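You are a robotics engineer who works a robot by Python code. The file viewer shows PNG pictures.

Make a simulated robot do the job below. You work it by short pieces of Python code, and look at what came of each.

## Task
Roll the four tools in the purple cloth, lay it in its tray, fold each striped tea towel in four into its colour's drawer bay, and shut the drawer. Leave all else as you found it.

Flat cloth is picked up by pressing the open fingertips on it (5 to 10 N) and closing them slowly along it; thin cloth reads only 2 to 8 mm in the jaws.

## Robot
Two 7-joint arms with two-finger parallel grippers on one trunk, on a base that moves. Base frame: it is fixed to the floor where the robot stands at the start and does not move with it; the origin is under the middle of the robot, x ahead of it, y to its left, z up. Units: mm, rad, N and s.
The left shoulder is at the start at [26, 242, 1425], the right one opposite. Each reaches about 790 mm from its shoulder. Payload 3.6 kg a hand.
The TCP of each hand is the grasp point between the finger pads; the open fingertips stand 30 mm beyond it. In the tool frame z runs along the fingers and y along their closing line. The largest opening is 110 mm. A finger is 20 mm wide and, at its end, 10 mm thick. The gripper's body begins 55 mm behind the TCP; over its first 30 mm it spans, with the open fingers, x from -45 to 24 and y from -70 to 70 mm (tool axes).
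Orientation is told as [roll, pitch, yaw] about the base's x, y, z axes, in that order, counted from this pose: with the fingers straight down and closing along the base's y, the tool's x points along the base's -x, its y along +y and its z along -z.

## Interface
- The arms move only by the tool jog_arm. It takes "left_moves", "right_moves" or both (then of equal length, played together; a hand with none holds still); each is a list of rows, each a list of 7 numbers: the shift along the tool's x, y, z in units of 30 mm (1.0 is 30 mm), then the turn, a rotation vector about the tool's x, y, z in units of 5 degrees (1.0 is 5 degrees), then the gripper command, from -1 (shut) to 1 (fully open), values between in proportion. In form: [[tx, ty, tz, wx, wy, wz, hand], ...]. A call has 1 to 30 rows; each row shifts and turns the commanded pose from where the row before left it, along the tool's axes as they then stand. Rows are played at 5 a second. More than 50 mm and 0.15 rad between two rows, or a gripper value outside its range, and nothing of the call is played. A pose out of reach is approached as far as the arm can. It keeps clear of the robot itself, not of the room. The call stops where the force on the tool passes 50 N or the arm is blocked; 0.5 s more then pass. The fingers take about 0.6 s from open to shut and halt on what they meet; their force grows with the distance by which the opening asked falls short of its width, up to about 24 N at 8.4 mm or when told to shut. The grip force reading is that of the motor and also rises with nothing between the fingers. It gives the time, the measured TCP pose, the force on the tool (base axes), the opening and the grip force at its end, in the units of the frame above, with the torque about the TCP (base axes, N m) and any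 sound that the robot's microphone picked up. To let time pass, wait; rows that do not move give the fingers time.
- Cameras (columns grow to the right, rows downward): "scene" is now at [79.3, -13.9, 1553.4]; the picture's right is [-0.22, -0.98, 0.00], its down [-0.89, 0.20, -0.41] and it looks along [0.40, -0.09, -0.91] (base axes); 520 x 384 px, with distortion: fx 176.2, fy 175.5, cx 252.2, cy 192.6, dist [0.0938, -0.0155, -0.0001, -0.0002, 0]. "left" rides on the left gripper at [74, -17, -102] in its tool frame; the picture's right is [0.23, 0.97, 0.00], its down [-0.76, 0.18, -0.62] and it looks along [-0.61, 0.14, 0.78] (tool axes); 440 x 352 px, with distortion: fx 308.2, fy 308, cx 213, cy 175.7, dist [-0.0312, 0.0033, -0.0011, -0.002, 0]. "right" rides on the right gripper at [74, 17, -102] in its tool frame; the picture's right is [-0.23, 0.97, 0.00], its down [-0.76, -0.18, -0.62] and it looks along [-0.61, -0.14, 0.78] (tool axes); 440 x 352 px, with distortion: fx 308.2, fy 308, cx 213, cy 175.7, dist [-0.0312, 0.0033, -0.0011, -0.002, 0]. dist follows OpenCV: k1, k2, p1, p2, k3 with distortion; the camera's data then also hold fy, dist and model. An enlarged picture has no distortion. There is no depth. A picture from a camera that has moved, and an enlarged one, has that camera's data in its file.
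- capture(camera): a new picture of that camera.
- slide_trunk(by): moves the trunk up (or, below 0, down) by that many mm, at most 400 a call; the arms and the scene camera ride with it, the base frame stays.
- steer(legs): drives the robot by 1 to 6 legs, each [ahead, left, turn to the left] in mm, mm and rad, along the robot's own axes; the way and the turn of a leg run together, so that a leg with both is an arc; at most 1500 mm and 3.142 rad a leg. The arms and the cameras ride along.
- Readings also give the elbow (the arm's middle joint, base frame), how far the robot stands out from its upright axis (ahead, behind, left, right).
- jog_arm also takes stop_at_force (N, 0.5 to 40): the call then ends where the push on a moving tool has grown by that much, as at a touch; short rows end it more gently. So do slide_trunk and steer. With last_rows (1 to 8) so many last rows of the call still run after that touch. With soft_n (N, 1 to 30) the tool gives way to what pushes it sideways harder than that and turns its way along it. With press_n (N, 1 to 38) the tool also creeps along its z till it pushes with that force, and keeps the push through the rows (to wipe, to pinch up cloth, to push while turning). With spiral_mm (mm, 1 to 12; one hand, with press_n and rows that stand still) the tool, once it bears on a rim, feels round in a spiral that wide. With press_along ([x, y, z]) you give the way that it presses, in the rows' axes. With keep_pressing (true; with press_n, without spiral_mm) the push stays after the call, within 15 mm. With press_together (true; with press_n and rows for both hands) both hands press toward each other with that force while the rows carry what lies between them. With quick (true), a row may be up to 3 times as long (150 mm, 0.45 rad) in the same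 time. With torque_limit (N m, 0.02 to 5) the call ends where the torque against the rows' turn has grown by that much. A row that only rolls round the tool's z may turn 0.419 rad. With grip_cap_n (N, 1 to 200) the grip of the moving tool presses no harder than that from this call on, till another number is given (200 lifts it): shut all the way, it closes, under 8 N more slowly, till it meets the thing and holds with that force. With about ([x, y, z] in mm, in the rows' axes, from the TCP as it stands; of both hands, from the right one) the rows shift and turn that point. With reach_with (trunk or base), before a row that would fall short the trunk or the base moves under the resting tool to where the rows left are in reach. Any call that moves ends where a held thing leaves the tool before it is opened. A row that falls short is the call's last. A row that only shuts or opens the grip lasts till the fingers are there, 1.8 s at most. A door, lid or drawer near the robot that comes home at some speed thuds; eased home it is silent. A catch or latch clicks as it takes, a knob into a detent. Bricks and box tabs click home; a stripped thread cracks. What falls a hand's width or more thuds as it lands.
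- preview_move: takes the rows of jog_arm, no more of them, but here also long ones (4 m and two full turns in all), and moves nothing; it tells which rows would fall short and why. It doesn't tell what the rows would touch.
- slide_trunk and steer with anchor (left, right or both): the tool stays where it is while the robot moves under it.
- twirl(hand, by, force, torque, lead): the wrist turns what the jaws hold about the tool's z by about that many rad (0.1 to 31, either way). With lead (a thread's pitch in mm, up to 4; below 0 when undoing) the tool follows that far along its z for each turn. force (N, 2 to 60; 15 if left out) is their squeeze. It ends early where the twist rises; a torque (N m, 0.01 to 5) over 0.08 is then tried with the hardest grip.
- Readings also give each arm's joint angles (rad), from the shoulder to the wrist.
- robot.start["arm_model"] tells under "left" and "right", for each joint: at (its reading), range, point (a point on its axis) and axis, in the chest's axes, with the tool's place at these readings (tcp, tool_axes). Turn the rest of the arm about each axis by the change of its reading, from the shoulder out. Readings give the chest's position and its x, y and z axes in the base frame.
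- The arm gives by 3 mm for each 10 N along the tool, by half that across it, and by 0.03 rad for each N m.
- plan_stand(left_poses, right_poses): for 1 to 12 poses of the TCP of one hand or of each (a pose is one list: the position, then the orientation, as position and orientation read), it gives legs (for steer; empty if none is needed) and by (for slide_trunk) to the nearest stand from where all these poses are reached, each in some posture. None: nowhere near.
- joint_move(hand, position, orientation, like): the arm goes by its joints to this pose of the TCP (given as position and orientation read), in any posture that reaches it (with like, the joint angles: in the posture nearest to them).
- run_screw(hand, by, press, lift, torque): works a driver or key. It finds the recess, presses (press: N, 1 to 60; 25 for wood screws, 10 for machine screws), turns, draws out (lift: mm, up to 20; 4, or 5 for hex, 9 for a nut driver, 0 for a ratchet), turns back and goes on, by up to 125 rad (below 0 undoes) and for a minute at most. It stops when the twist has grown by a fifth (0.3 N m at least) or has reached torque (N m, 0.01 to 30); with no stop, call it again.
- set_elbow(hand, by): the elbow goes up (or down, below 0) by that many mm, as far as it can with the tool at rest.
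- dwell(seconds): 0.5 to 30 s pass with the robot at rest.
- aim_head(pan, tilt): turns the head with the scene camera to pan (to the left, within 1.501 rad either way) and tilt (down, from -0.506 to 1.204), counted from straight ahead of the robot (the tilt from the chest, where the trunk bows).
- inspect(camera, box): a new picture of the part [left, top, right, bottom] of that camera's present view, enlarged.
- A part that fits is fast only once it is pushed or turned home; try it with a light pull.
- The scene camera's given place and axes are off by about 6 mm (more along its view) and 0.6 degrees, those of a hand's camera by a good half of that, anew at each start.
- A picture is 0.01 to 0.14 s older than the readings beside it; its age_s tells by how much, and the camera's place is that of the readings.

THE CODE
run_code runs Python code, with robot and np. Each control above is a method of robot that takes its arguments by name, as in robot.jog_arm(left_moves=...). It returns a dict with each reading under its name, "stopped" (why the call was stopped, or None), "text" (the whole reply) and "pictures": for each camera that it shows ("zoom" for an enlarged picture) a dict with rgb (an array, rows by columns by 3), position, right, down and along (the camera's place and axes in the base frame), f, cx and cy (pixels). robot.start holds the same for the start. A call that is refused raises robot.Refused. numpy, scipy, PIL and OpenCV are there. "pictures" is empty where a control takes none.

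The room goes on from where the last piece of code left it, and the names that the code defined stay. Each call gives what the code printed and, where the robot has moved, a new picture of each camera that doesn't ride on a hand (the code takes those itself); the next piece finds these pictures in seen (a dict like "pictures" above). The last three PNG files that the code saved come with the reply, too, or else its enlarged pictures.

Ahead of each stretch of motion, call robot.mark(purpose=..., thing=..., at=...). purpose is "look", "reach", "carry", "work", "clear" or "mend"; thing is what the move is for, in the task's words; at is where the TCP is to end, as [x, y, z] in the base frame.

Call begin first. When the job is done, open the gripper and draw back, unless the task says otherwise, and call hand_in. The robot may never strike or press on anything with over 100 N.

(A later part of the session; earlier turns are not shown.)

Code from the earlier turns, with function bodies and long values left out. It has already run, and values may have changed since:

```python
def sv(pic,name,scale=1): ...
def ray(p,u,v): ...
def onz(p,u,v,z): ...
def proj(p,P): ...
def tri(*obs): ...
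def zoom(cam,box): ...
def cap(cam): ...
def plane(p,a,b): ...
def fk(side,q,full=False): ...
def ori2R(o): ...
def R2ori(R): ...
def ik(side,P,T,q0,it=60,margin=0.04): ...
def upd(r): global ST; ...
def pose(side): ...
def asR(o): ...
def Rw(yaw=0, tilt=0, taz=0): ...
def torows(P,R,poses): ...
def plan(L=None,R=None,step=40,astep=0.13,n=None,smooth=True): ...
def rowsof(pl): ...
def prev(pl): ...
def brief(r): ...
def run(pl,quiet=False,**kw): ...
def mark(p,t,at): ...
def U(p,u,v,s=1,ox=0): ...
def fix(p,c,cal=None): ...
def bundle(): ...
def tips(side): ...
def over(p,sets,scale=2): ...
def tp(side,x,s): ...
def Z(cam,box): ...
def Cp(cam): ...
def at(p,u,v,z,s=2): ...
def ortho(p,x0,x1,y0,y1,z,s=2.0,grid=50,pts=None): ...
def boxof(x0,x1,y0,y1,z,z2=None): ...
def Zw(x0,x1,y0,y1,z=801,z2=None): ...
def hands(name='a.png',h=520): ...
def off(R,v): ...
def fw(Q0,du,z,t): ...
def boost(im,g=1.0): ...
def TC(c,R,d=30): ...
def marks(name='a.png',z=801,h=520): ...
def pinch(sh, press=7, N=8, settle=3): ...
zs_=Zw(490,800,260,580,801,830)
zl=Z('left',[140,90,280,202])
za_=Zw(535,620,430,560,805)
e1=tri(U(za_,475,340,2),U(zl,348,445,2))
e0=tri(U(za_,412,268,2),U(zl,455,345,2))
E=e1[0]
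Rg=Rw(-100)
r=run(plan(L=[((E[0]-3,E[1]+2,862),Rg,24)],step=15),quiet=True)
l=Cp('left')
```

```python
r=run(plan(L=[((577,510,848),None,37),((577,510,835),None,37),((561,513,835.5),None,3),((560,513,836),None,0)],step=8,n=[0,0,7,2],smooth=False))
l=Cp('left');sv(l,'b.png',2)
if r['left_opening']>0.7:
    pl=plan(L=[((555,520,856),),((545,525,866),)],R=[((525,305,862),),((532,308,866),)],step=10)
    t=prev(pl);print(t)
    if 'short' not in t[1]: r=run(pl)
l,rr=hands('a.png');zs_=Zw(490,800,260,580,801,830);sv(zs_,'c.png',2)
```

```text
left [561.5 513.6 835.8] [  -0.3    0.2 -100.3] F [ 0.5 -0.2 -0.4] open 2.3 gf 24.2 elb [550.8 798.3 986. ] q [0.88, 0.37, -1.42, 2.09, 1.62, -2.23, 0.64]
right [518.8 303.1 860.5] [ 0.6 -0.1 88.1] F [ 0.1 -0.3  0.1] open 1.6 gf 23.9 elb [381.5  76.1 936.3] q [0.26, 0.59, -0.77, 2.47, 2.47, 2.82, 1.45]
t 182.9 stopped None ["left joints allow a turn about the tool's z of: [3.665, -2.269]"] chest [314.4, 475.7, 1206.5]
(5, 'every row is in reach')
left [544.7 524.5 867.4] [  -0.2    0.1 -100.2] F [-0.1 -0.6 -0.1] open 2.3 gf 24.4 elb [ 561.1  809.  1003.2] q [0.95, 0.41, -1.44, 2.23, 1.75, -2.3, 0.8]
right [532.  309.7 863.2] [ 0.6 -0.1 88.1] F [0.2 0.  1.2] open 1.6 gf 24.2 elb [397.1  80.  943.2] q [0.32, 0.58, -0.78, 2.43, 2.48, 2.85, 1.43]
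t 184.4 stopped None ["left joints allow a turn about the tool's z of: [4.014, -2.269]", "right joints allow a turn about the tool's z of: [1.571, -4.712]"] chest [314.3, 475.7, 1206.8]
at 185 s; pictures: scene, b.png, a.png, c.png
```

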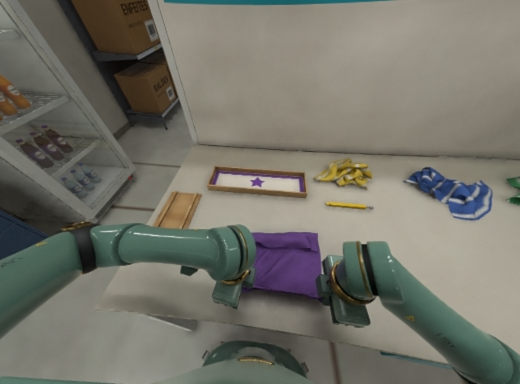

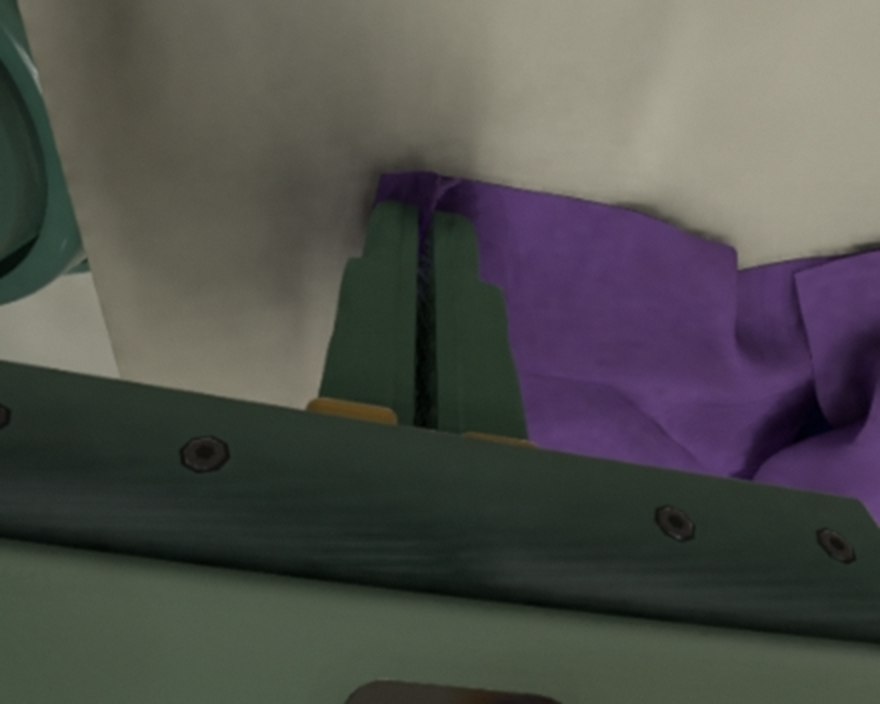

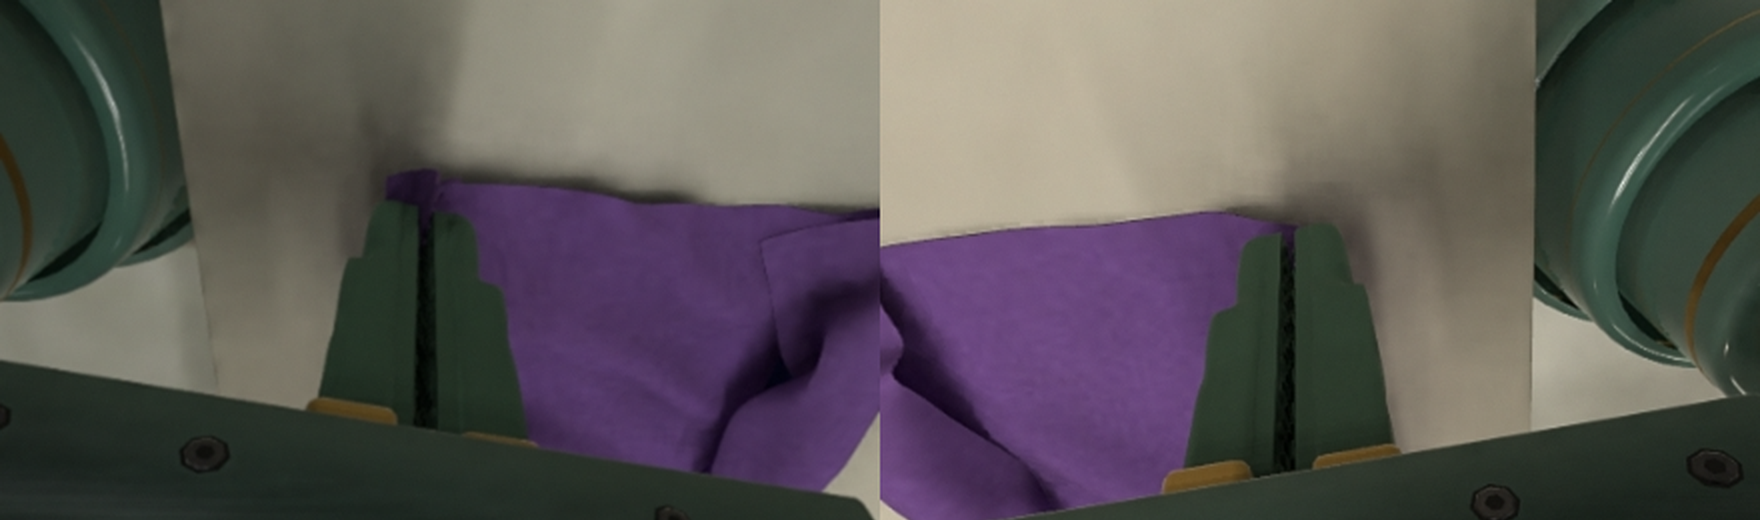

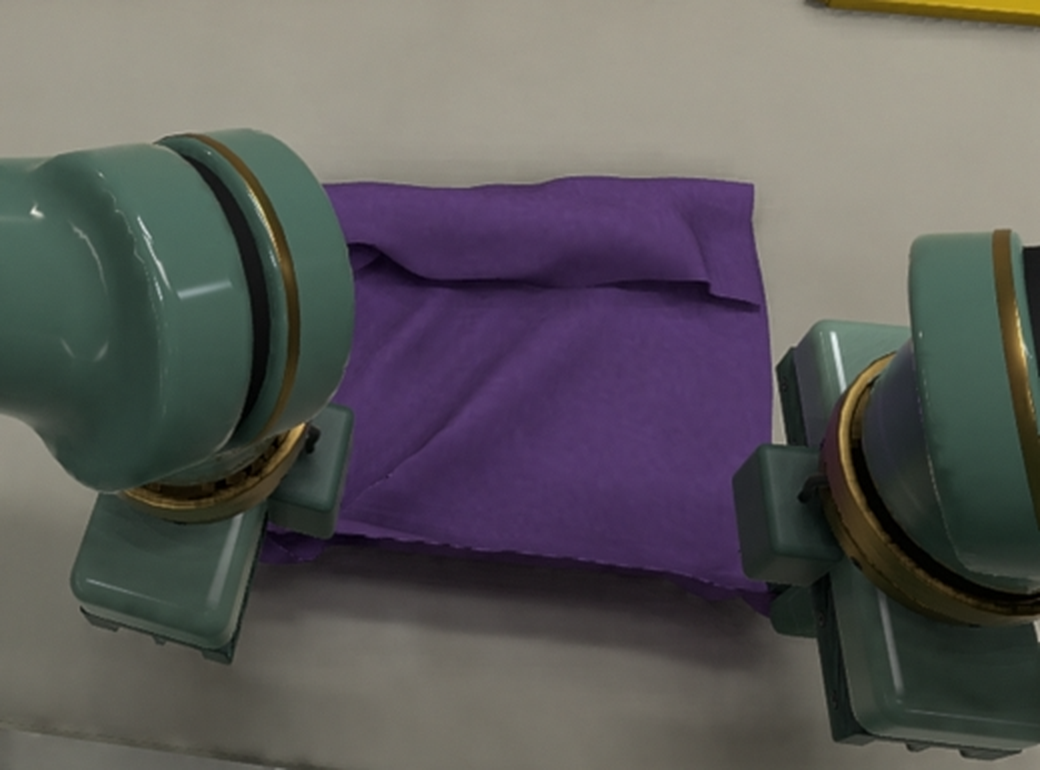

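```python
def two(c,half,t,yl=-93,yr=87,az=-3,g=None):
    # fingertip centres either side of c, hands leaning by t
    v=np.array([-np.sin(np.radians(az)),np.cos(np.radians(az)),0]);RLq=Rw(yl,t,az);RRq=Rw(yr,t,az);c=np.array(c,float)
    return (TC(c+v*half,RLq),RLq,g),(TC(c-v*half,RRq),RRq,g)
def plan2(ws,**k): return plan(L=[w[0] for w in ws],R=[w[1] for w in ws],**k)
ws=[two((600,415,900),110,8),two((675,412,945),110,22),two((700,410,1000),110,32),two((712,410,1040),110,38)]
mark('mend','the purple cloth',ws[-1][0][0])
pl=plan2(ws,step=[28,28,14,12]);t=prev(pl);print(t)
if 'short' not in t[1]:
    r=run(pl);l,rr=hands('a.png',704);zs_=Zw(600,850,260,580,801,1000);sv(zs_,'c.png',2)
```

```text
(16, 'every row is in reach')
left [ 697.5  520.7 1061.7] [ 37.9  -0.2 -93. ] F [ 0.2  0.1 -0.1] open 2.1 gf 24.3 elb [ 630.6  806.5 1151.1] q [1.49, 0.39, -1.35, 2.27, 1.76, -2.43, 0.98]
right [ 687.3  300.8 1065.7] [-38.2   0.2  87.1] F [ 0.2  0.  -0.1] open 1.5 gf 23.8 elb [ 552.7   59.  1068.1] q [1.08, 0.64, -0.87, 2.48, 2.55, 2.86, 1.55]
t 188.2 stopped None ["left joints allow a turn about the tool's z of: [4.014, -2.094]", "right joints allow a turn about the tool's z of: [1.396, -4.887]"] chest [314.6, 475.9, 1206.8]
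at 189 s; pictures: scene, a.png, c.png
```

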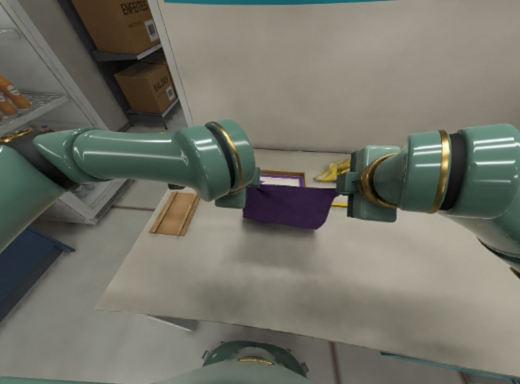

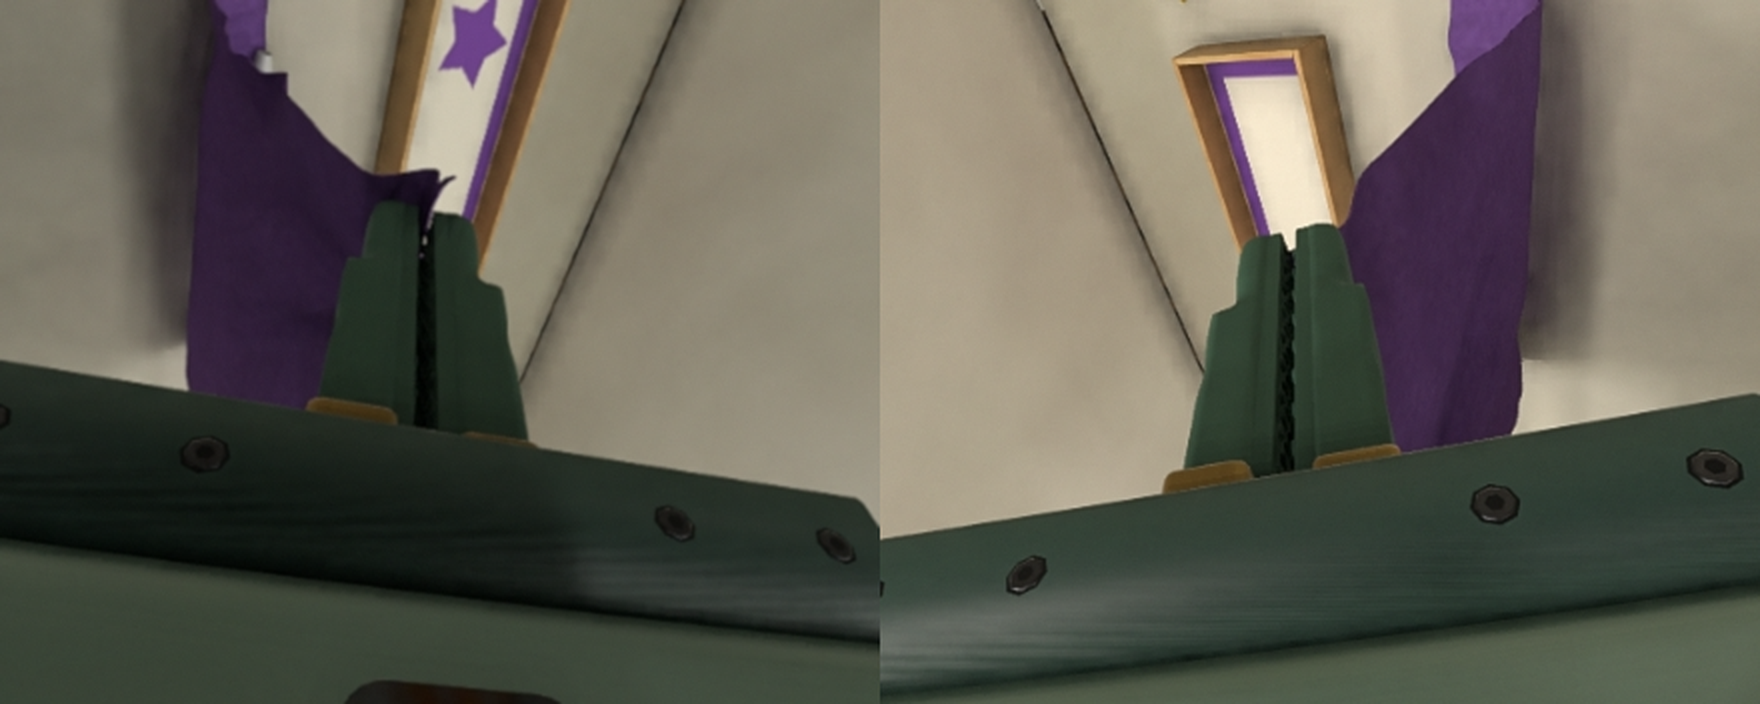

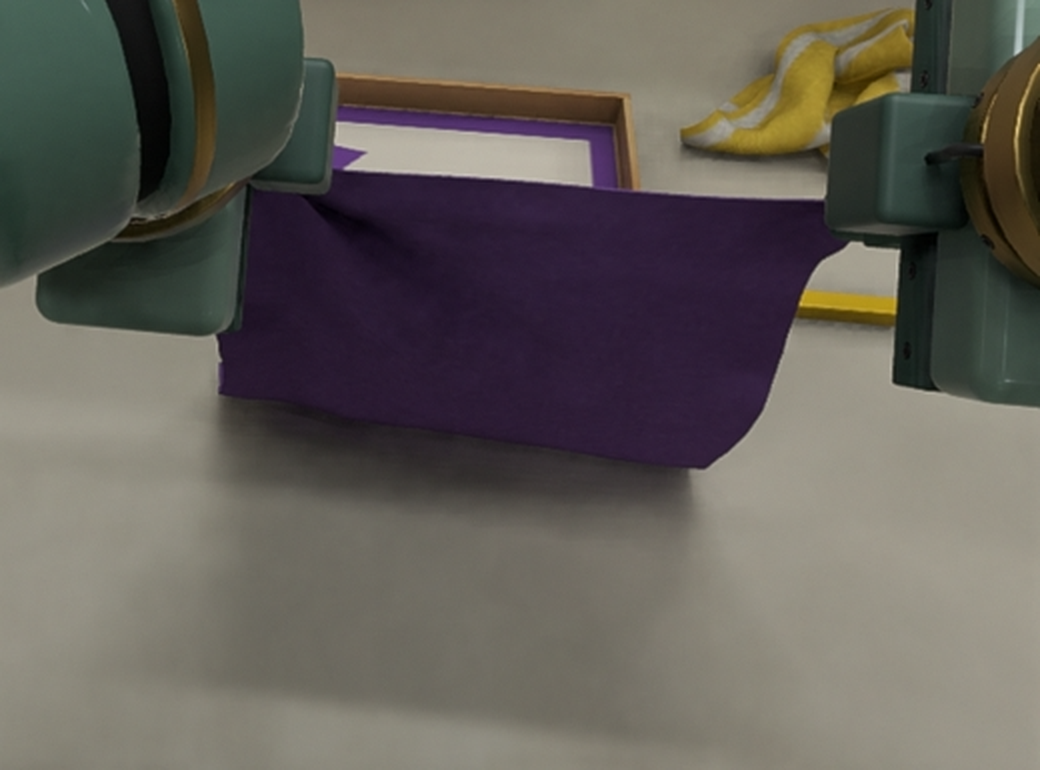

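```python
ws=[two((735,408,1075),110,42),two((745,408,1112),110,46)]
pl=plan2(ws,step=9);t=prev(pl);print(t)
if 'short' not in t[1]:
    r=run(pl);l,rr=hands('a.png',704);zs_=Zw(600,850,260,580,801,1000);sv(zs_,'c.png',2)
```

```text
(10, 'every row is in reach')
left [ 729.4  520.5 1134.5] [ 46.    0.2 -93.2] F [-0.3 -0.7 -0.1] open 2.1 gf 24.2 elb [ 639.2  802.5 1190.8] q [1.62, 0.38, -1.27, 2.21, 1.79, -2.46, 0.9]
right [ 716.5  300.6 1132.6] [-46.   -0.1  86.6] F [-0.8  0.8  0.4] open 1.5 gf 23.4 elb [ 575.5   64.8 1108.9] q [1.26, 0.62, -0.84, 2.42, 2.56, 2.88, 1.49]
t 191.2 stopped None ["left joints allow a turn about the tool's z of: [4.014, -2.094]", "right joints allow a turn about the tool's z of: [1.396, -4.712]"] chest [314.7, 475.8, 1206.1]
at 192 s; pictures: scene, a.png, c.png
```

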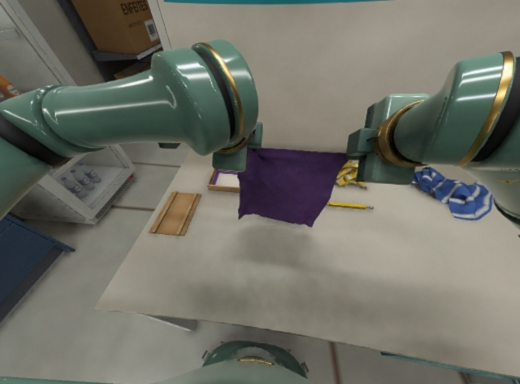

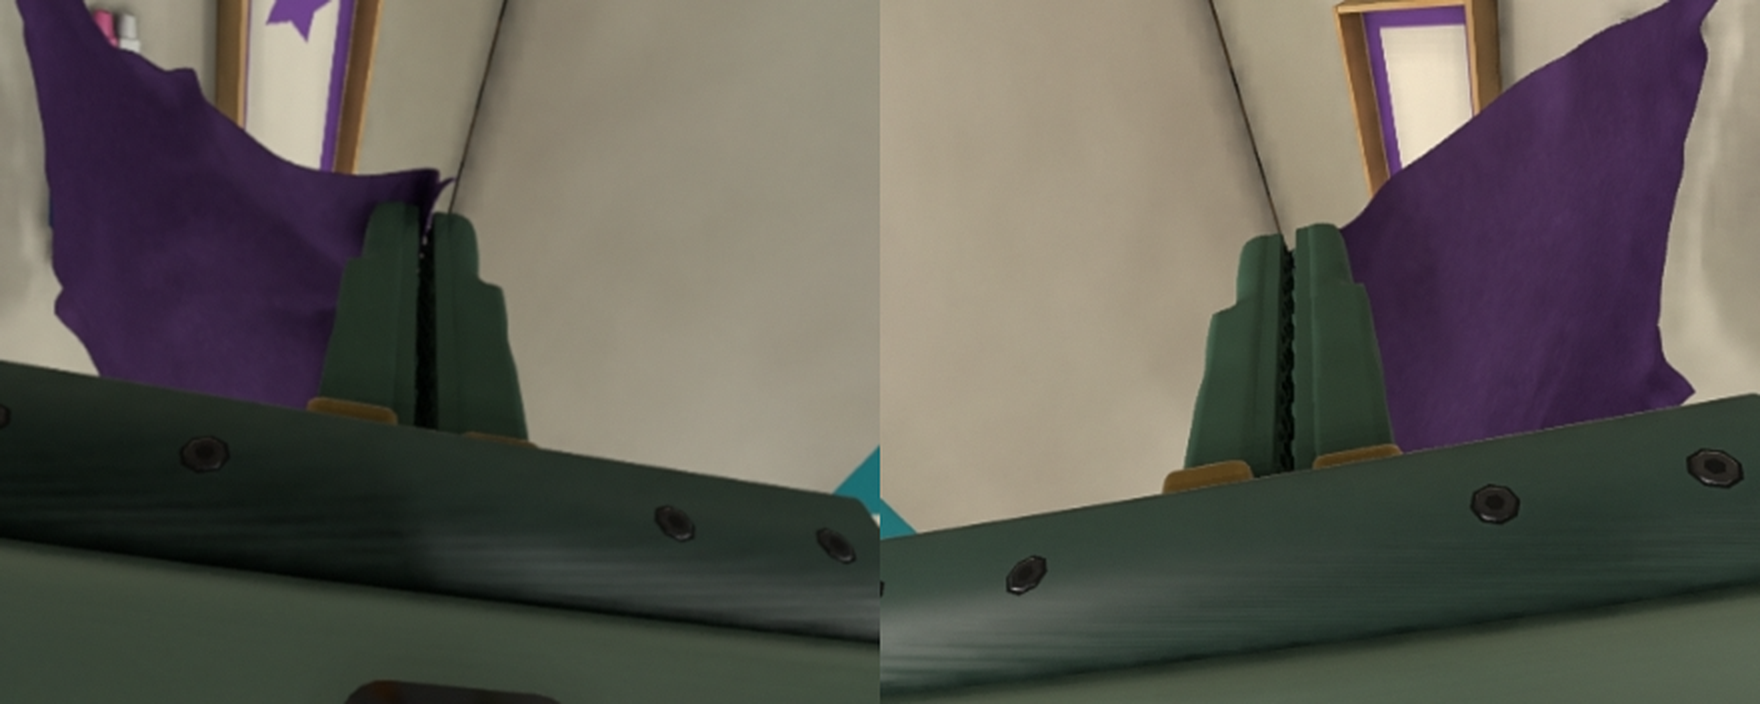

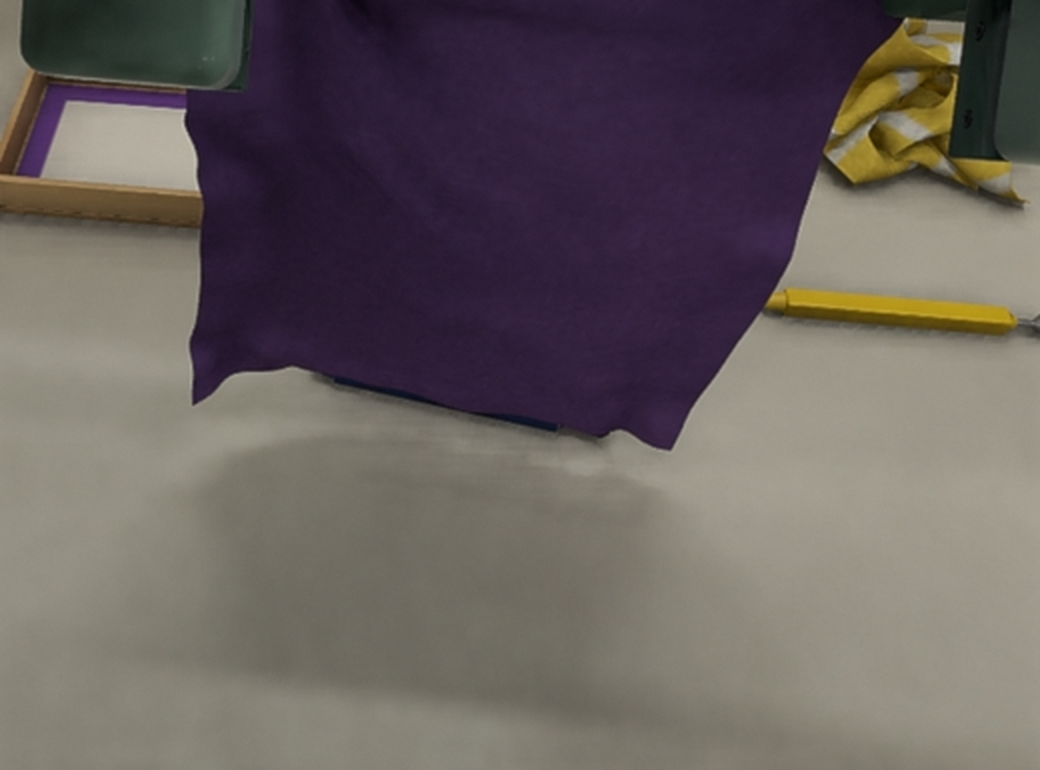

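```python
mark('mend','the purple cloth',[510,240,840])
r=upd(robot.steer(legs=[[-38,-270,-0.033]]));brief(r);print(r['robot x, y, heading'])
bx=r['robot x, y, heading'];TU=np.array([np.cos(np.radians(-3.1)),np.sin(np.radians(-3.1)),0]);TV=np.array([-TU[1],TU[0],0])
c0=np.array([812,125,0.])
def q(s,z): return c0-TU*s+[0,0,z]
ws=[two(q(5,1112),111,48),two(q(25,1070),111,42),two(q(130,985),111,28),two(q(235,890),111,8),two(q(295,820),111,0),two(q(300,810),111,0)]
pl=plan2(ws,step=[30,20,28,28,20,8]);t=prev(pl);print(t)
if 'short' not in t[1]:
    r=run(pl);l,rr=hands('a.png',704);zs_=Zw(470,870,-30,300,801,830);sv(zs_,'c.png',2)
```

```text
left [ 684.   234.7 1136.1] [ 46.1   0.3 -94.9] F [ 0.6 -1.1 -0.1] open 2.1 gf 24.0 elb [ 604.9  520.2 1192. ] q [1.63, 0.38, -1.27, 2.21, 1.79, -2.46, 0.9]
right [ 663.5   14.2 1131. ] [-45.9  -0.1  84.9] F [-0.2 -0.1 -0.1] open 1.5 gf 24.0 elb [ 517.  -213.3 1104.7] q [1.26, 0.62, -0.83, 2.42, 2.56, 2.88, 1.49]
t 195.1 stopped None [] chest [267.8, 203.9, 1205.6]
[222.0, 203.6, -0.045]
(24, 'every row is in reach')
left [517.5 253.3 840.2] [  0.1  -0.1 -92.8] F [ 0.8 -0.9  0.2] open 2.1 gf 23.9 elb [ 516.   544.3 1000.4] q [0.92, 0.44, -1.44, 2.15, 1.61, -2.17, 0.78]
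right [509.4  31.2 841.3] [-0.1  0.1 87.1] F [-0.5  0.  -0.1] open 1.6 gf 24.1 elb [ 344.1 -187.   935.8] q [0.34, 0.55, -0.76, 2.31, 2.63, 2.64, 1.52]
t 200.5 stopped None ["left joints allow a turn about the tool's z of: [3.84, -2.094]", "right joints allow a turn about the tool's z of: [1.745, -4.712]"] chest [268.0, 203.9, 1205.8]
at 201 s; pictures: scene, a.png, c.png
```

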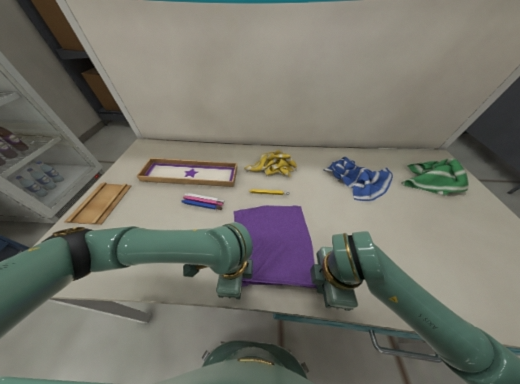

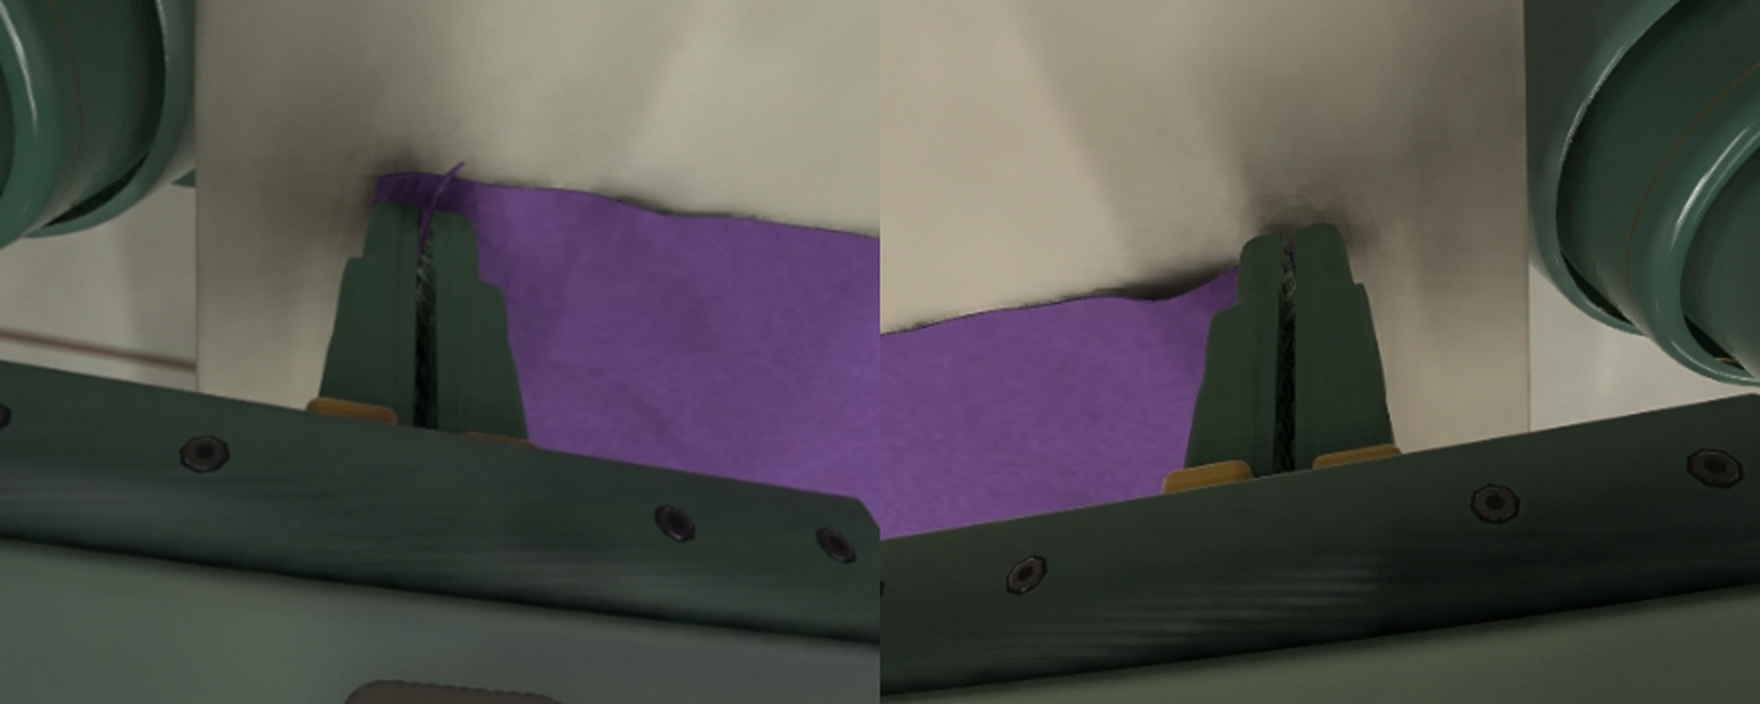

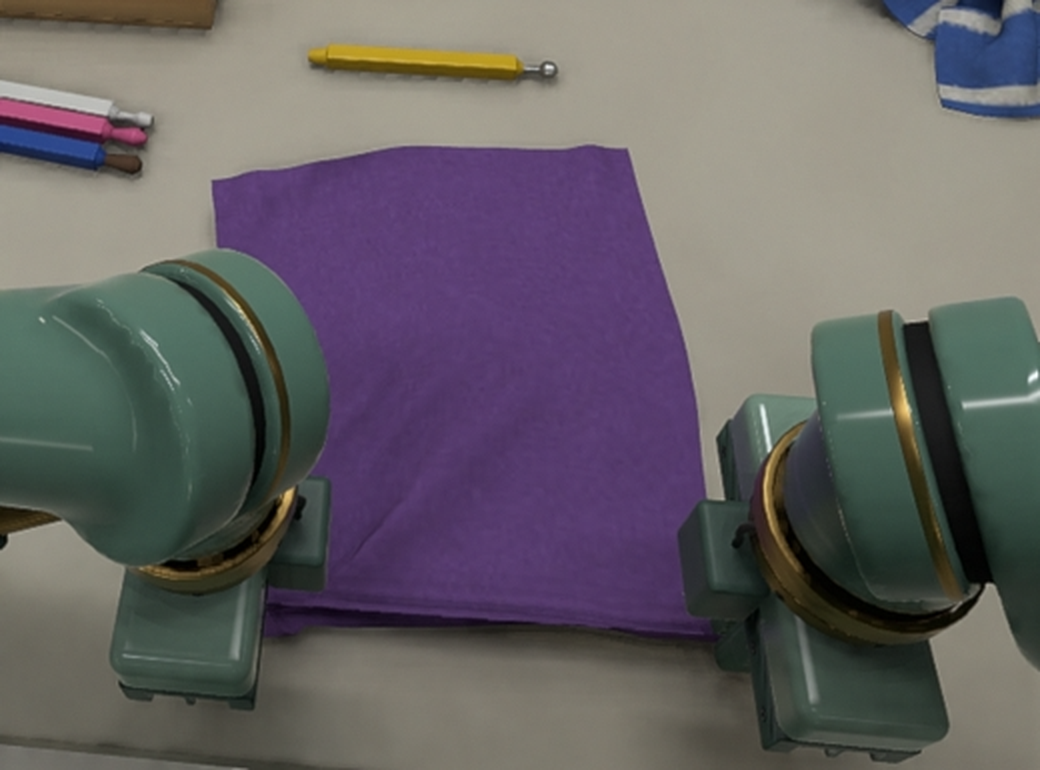

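```python
ws=[two(q(303,811),111,0,g=6),two(q(312,813),111,0,g=9),two(q(332,815),111,0,g=10),two(q(334,845),111,0,g=24)]
pl=plan2(ws,step=[8,8,10,16]);t=prev(pl);print(t)
r=run(pl,quiet=True)
zt3=Zw(730,830,300,520,805);sv(zt3,'a.png',2)
zy=Zw(800,880,50,270,805);sv(zy,'b.png',2)
zs_=Zw(470,870,-30,300,801,830);sv(zs_,'c.png',2)
```

```text
(8, 'every row is in reach')
at 203 s; pictures: scene, a.png, b.png, c.png
```

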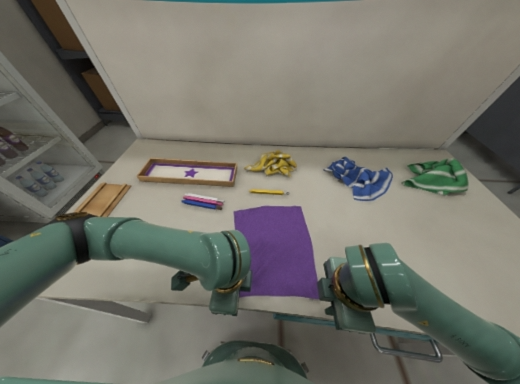

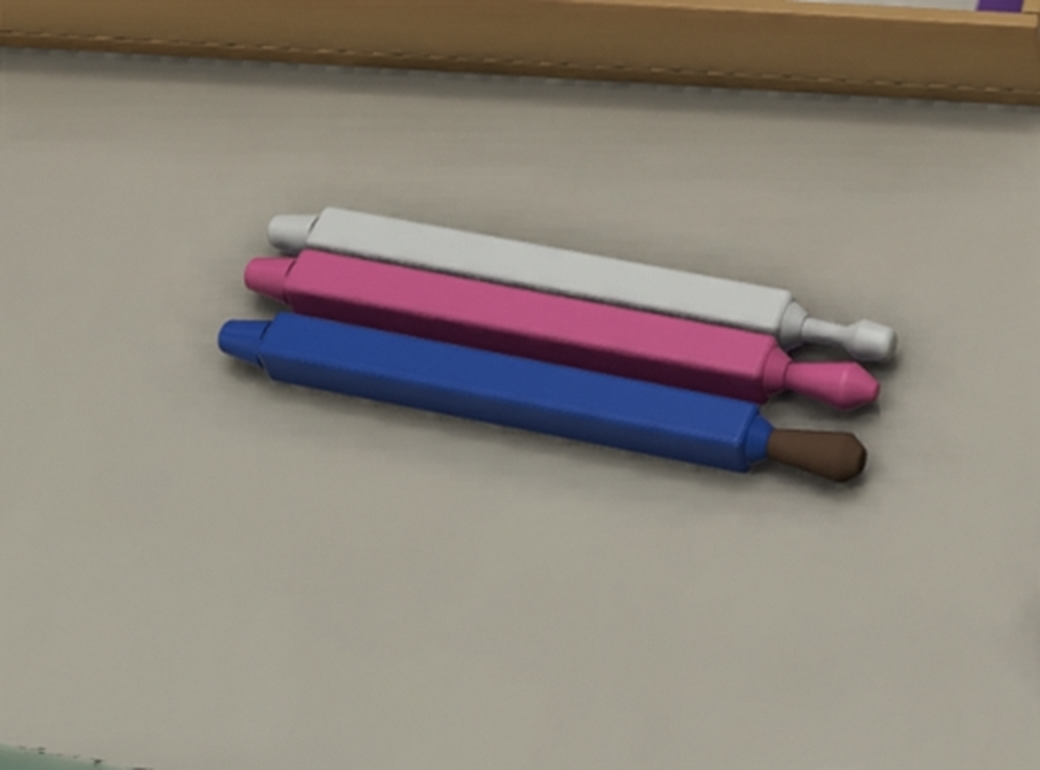

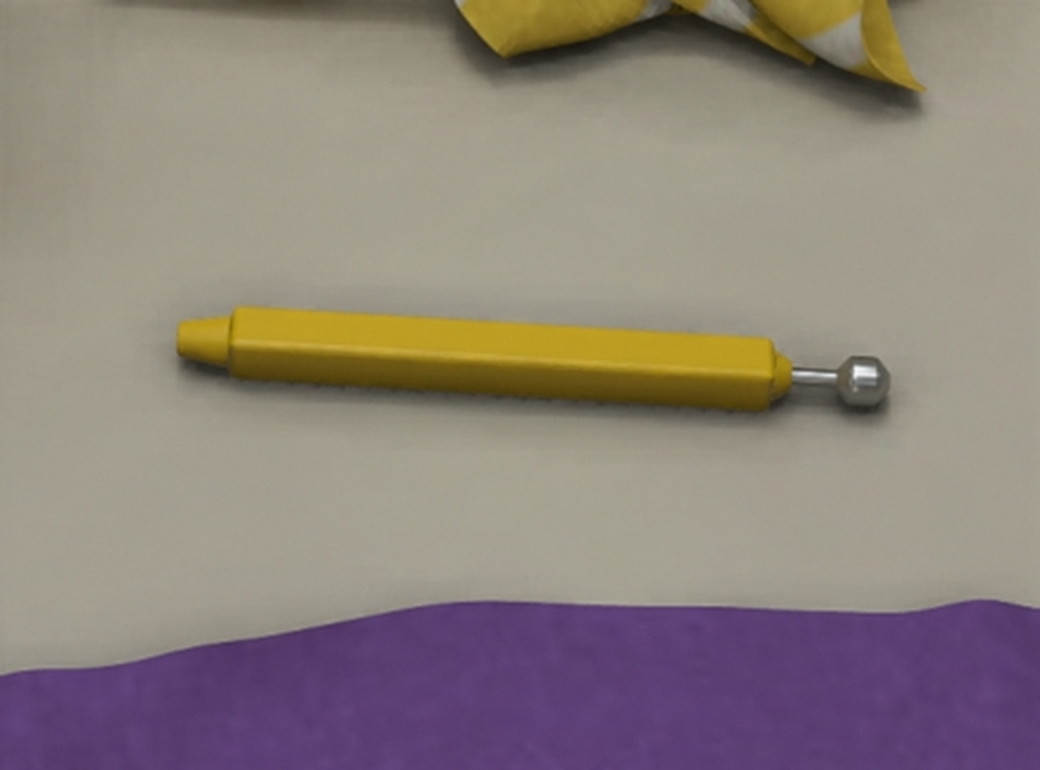

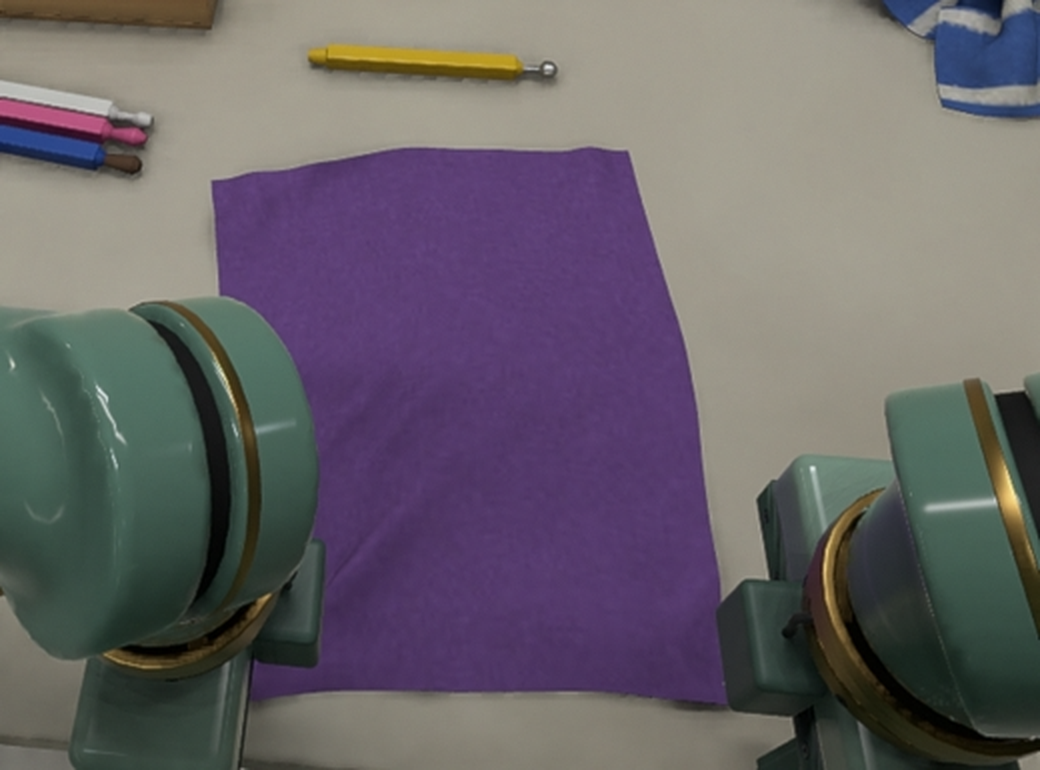

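```python
wa=at(zt3,325,207,813);wb=at(zt3,793,290,813);ba=at(zt3,260,352,813);bb=at(zt3,742,444,813);print(wa,wb,ba,bb,np.degrees(np.arctan2(wa[0]-wb[0],wa[1]-wb[1])))
ya=at(zy,235,325,813);yb=at(zy,772,356,813);print(ya,yb)
print('cloth',[at(zs_,u,v,801) for u,v in [(212,180),(420,148),(629,151),(728,704),(480,690),(255,699),(688,350),(218,270)]])
for x in (454,465):
  for tl in (0,-10):
    print(x,tl,prev(plan(L=[(TC((x,250,801),Rw(-93,tl,-3)),Rw(-93,tl,-3))],R=[(TC((x-5,30,801),Rw(87,tl,-3)),Rw(87,tl,-3))])))
```

```text
[824.5 470.7 813. ] [801.7 352.2 813. ] [779.7 473.8 813. ] [756.6 356.6 813. ] 10.897179683430391
[846.4 221.5 813. ] [840.4 101.9 813. ]
cloth [array([752.5, 287.6, 801. ]), array([779.6, 163.5, 801. ]), array([780.9,  37.2, 801. ]), array([486.4,  37.8, 801. ]), array([488.3, 143.8, 801. ]), array([481.8, 241.1, 801. ]), array([651.1,  25.1, 801. ]), array([691.8, 278. , 801. ])]
454 0 (2, 'every row is in reach')
454 -10 (2, 'every row is in reach')
465 0 (2, 'every row is in reach')
465 -10 (2, 'every row is in reach')
at 203 s; pictures: scene
```

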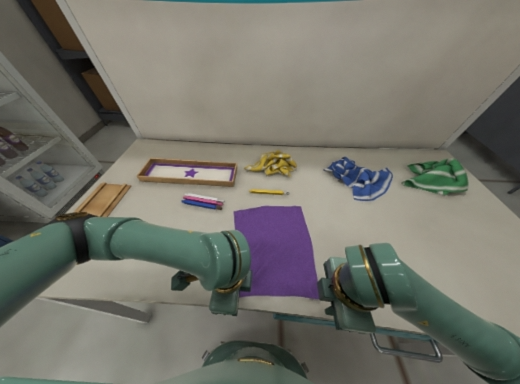

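```python
mark('mend','the tools',[791,410,833])
r=upd(robot.steer(legs=[[42,0,0]]));print(r['robot x, y, heading'])
pl=plan(L=[((760,395,885),Rw(-100),66),((790,409,862),Rw(-101),66)],R=[((800,110,885),Rw(87),26),((841.5,125,858),Rw(87),26)],step=[38,18])
t=prev(pl);print(t)
if 'short' not in t[1]:
    r=run(pl);l,rr=marks('a.png',808);zs_=Zw(470,870,-30,300,801,830);ortho(zs_,460,820,0,320,801,2.4).save('c.png')
```

```text
[260.4, 203.8, -0.051]
(11, 'every row is in reach')
left [790.8 407.2 861.3] [   0.1   -0.2 -101.1] F [-0.9 -0.2 -0.2] open 66.2 gf 0.1 elb [ 568.   591.8 1047.9] q [1.02, 0.62, -1.02, 1.52, 1.7, -2.01, -0.32]
right [842.6 128.2 858.1] [-0.1  0.  87.1] F [ 0.2 -0.7 -0.8] open 25.2 gf 0.1 elb [ 571.    31.9 1034.4] q [1.01, -0.23, -0.35, 0.83, 2.53, 2.14, 1.24]
t 206.5 stopped None ["left joints allow a turn about the tool's z of: [2.618, -3.316]", "right joints allow a turn about the tool's z of: [1.92, -4.363]"] chest [309.9, 200.7, 1207.2]
at 206 s; pictures: scene, a.png, c.png
```

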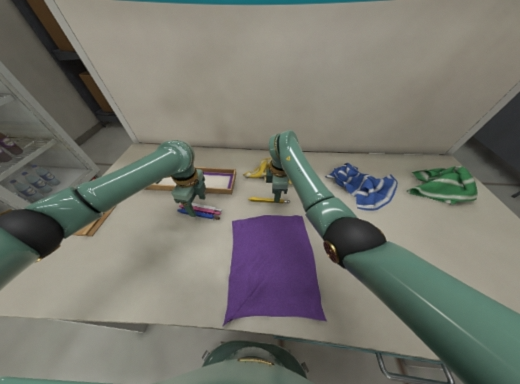

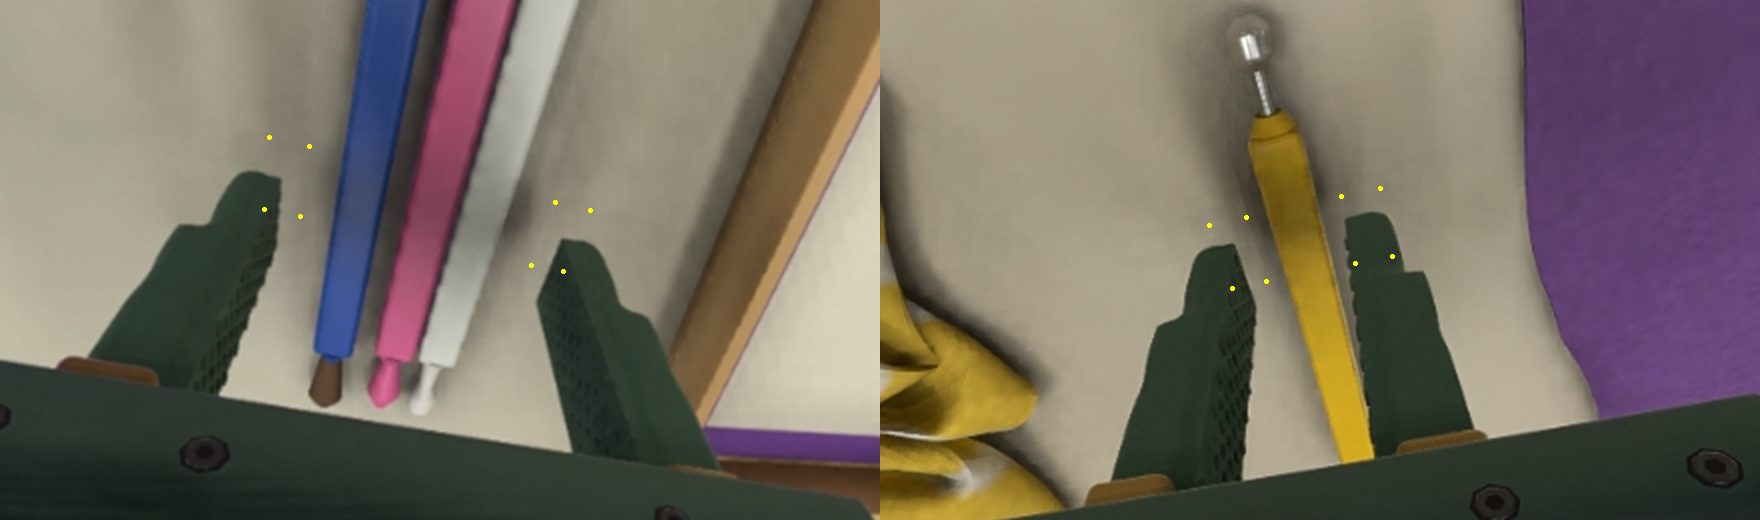

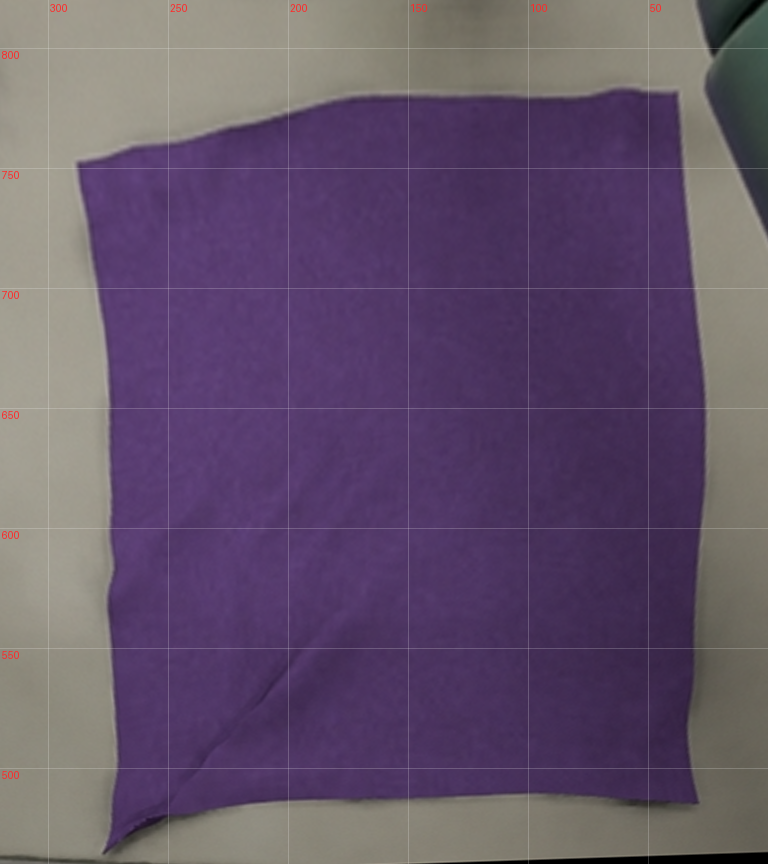

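```python
r=run(plan(L=[((790,408,836),),((790,408,833),None,38),((790,408,832.7),None,20)],R=[((842,128,836),),((842,128,833.5),None,15),((842,128,833.2),None,0)],step=10,n=[0,6,2],smooth=False))
if 37<r['left_opening']<41 and 11.5<r['right_opening']<15:
    mark('carry','the tools',[666,153,834])
    pl=plan(L=[((788,405,865),),((690,185,875),Rw(-88)),((666,153,855),Rw(-86)),((666,153,840),)],R=[((840,122,865),),((740,-60,880),Rw(92)),((715,-70,880),Rw(94)),(None,)],step=[16,36,20,8])
    t=prev(pl);print(t)
    if 'short' not in t[1]:
        r=run(pl,quiet=True);P,Rm=pose('left')
        r=run(plan(L=[(P+[0,0,-10],)],step=1.3,smooth=False),stop_at_force=2.2)
l,rr=hands('a.png');zs_=Zw(590,800,0,300,801,830);sv(zs_,'c.png',2)
```

```text
left [790.6 408.5 831.3] [  -0.1   -0.3 -101. ] F [-0.4  1.6  1.6] open 39.0 gf 23.9 elb [ 562.2  586.3 1031.6] q [0.98, 0.6, -1.02, 1.47, 1.61, -1.93, -0.39]
right [842.1 124.  832.7] [ 0.2  0.1 87.1] F [0.1 0.5 0.4] open 12.2 gf 24.8 elb [ 570.5   31.  1026.9] q [1.0, -0.25, -0.29, 0.76, 2.53, 2.03, 1.28]
t 220.2 stopped None ["left joints allow a turn about the tool's z of: [2.618, -3.316]", "right joints allow a turn about the tool's z of: [1.745, -4.363]"] chest [309.8, 200.7, 1207.3]
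(15, 'every row is in reach')
left [666.3 154.3 834.2] [ -0.1  -0.1 -86.1] F [-0.4  0.9  2.6] open 39.0 gf 23.9 elb [ 592.2  434.1 1015.3] q [1.04, 0.1, -1.36, 1.55, 1.59, -2.04, 0.57]
right [715.7 -67.3 878.8] [-0.2  0.1 94. ] F [-0.3  0.2 -0.2] open 12.2 gf 24.3 elb [ 470.2 -179.2  966.9] q [0.62, 0.48, -0.43, 1.8, 2.67, 2.7, 0.85]
t 226.6 stopped stopped in row 8 (left hand): the force on the tool changed by as much as was asked; the commanded pose now lies on the row's line, as far along as the tool got ["left joints allow a turn about the tool's z of: [3.491, -2.443]", "stopped in row 8 (left hand): the force on the tool changed by as much as was asked; the commanded pose now lies on the row's line, as far along as the tool got"] chest [309.7, 200.6, 1207.1]
at 228 s; pictures: scene, a.png, c.png
```

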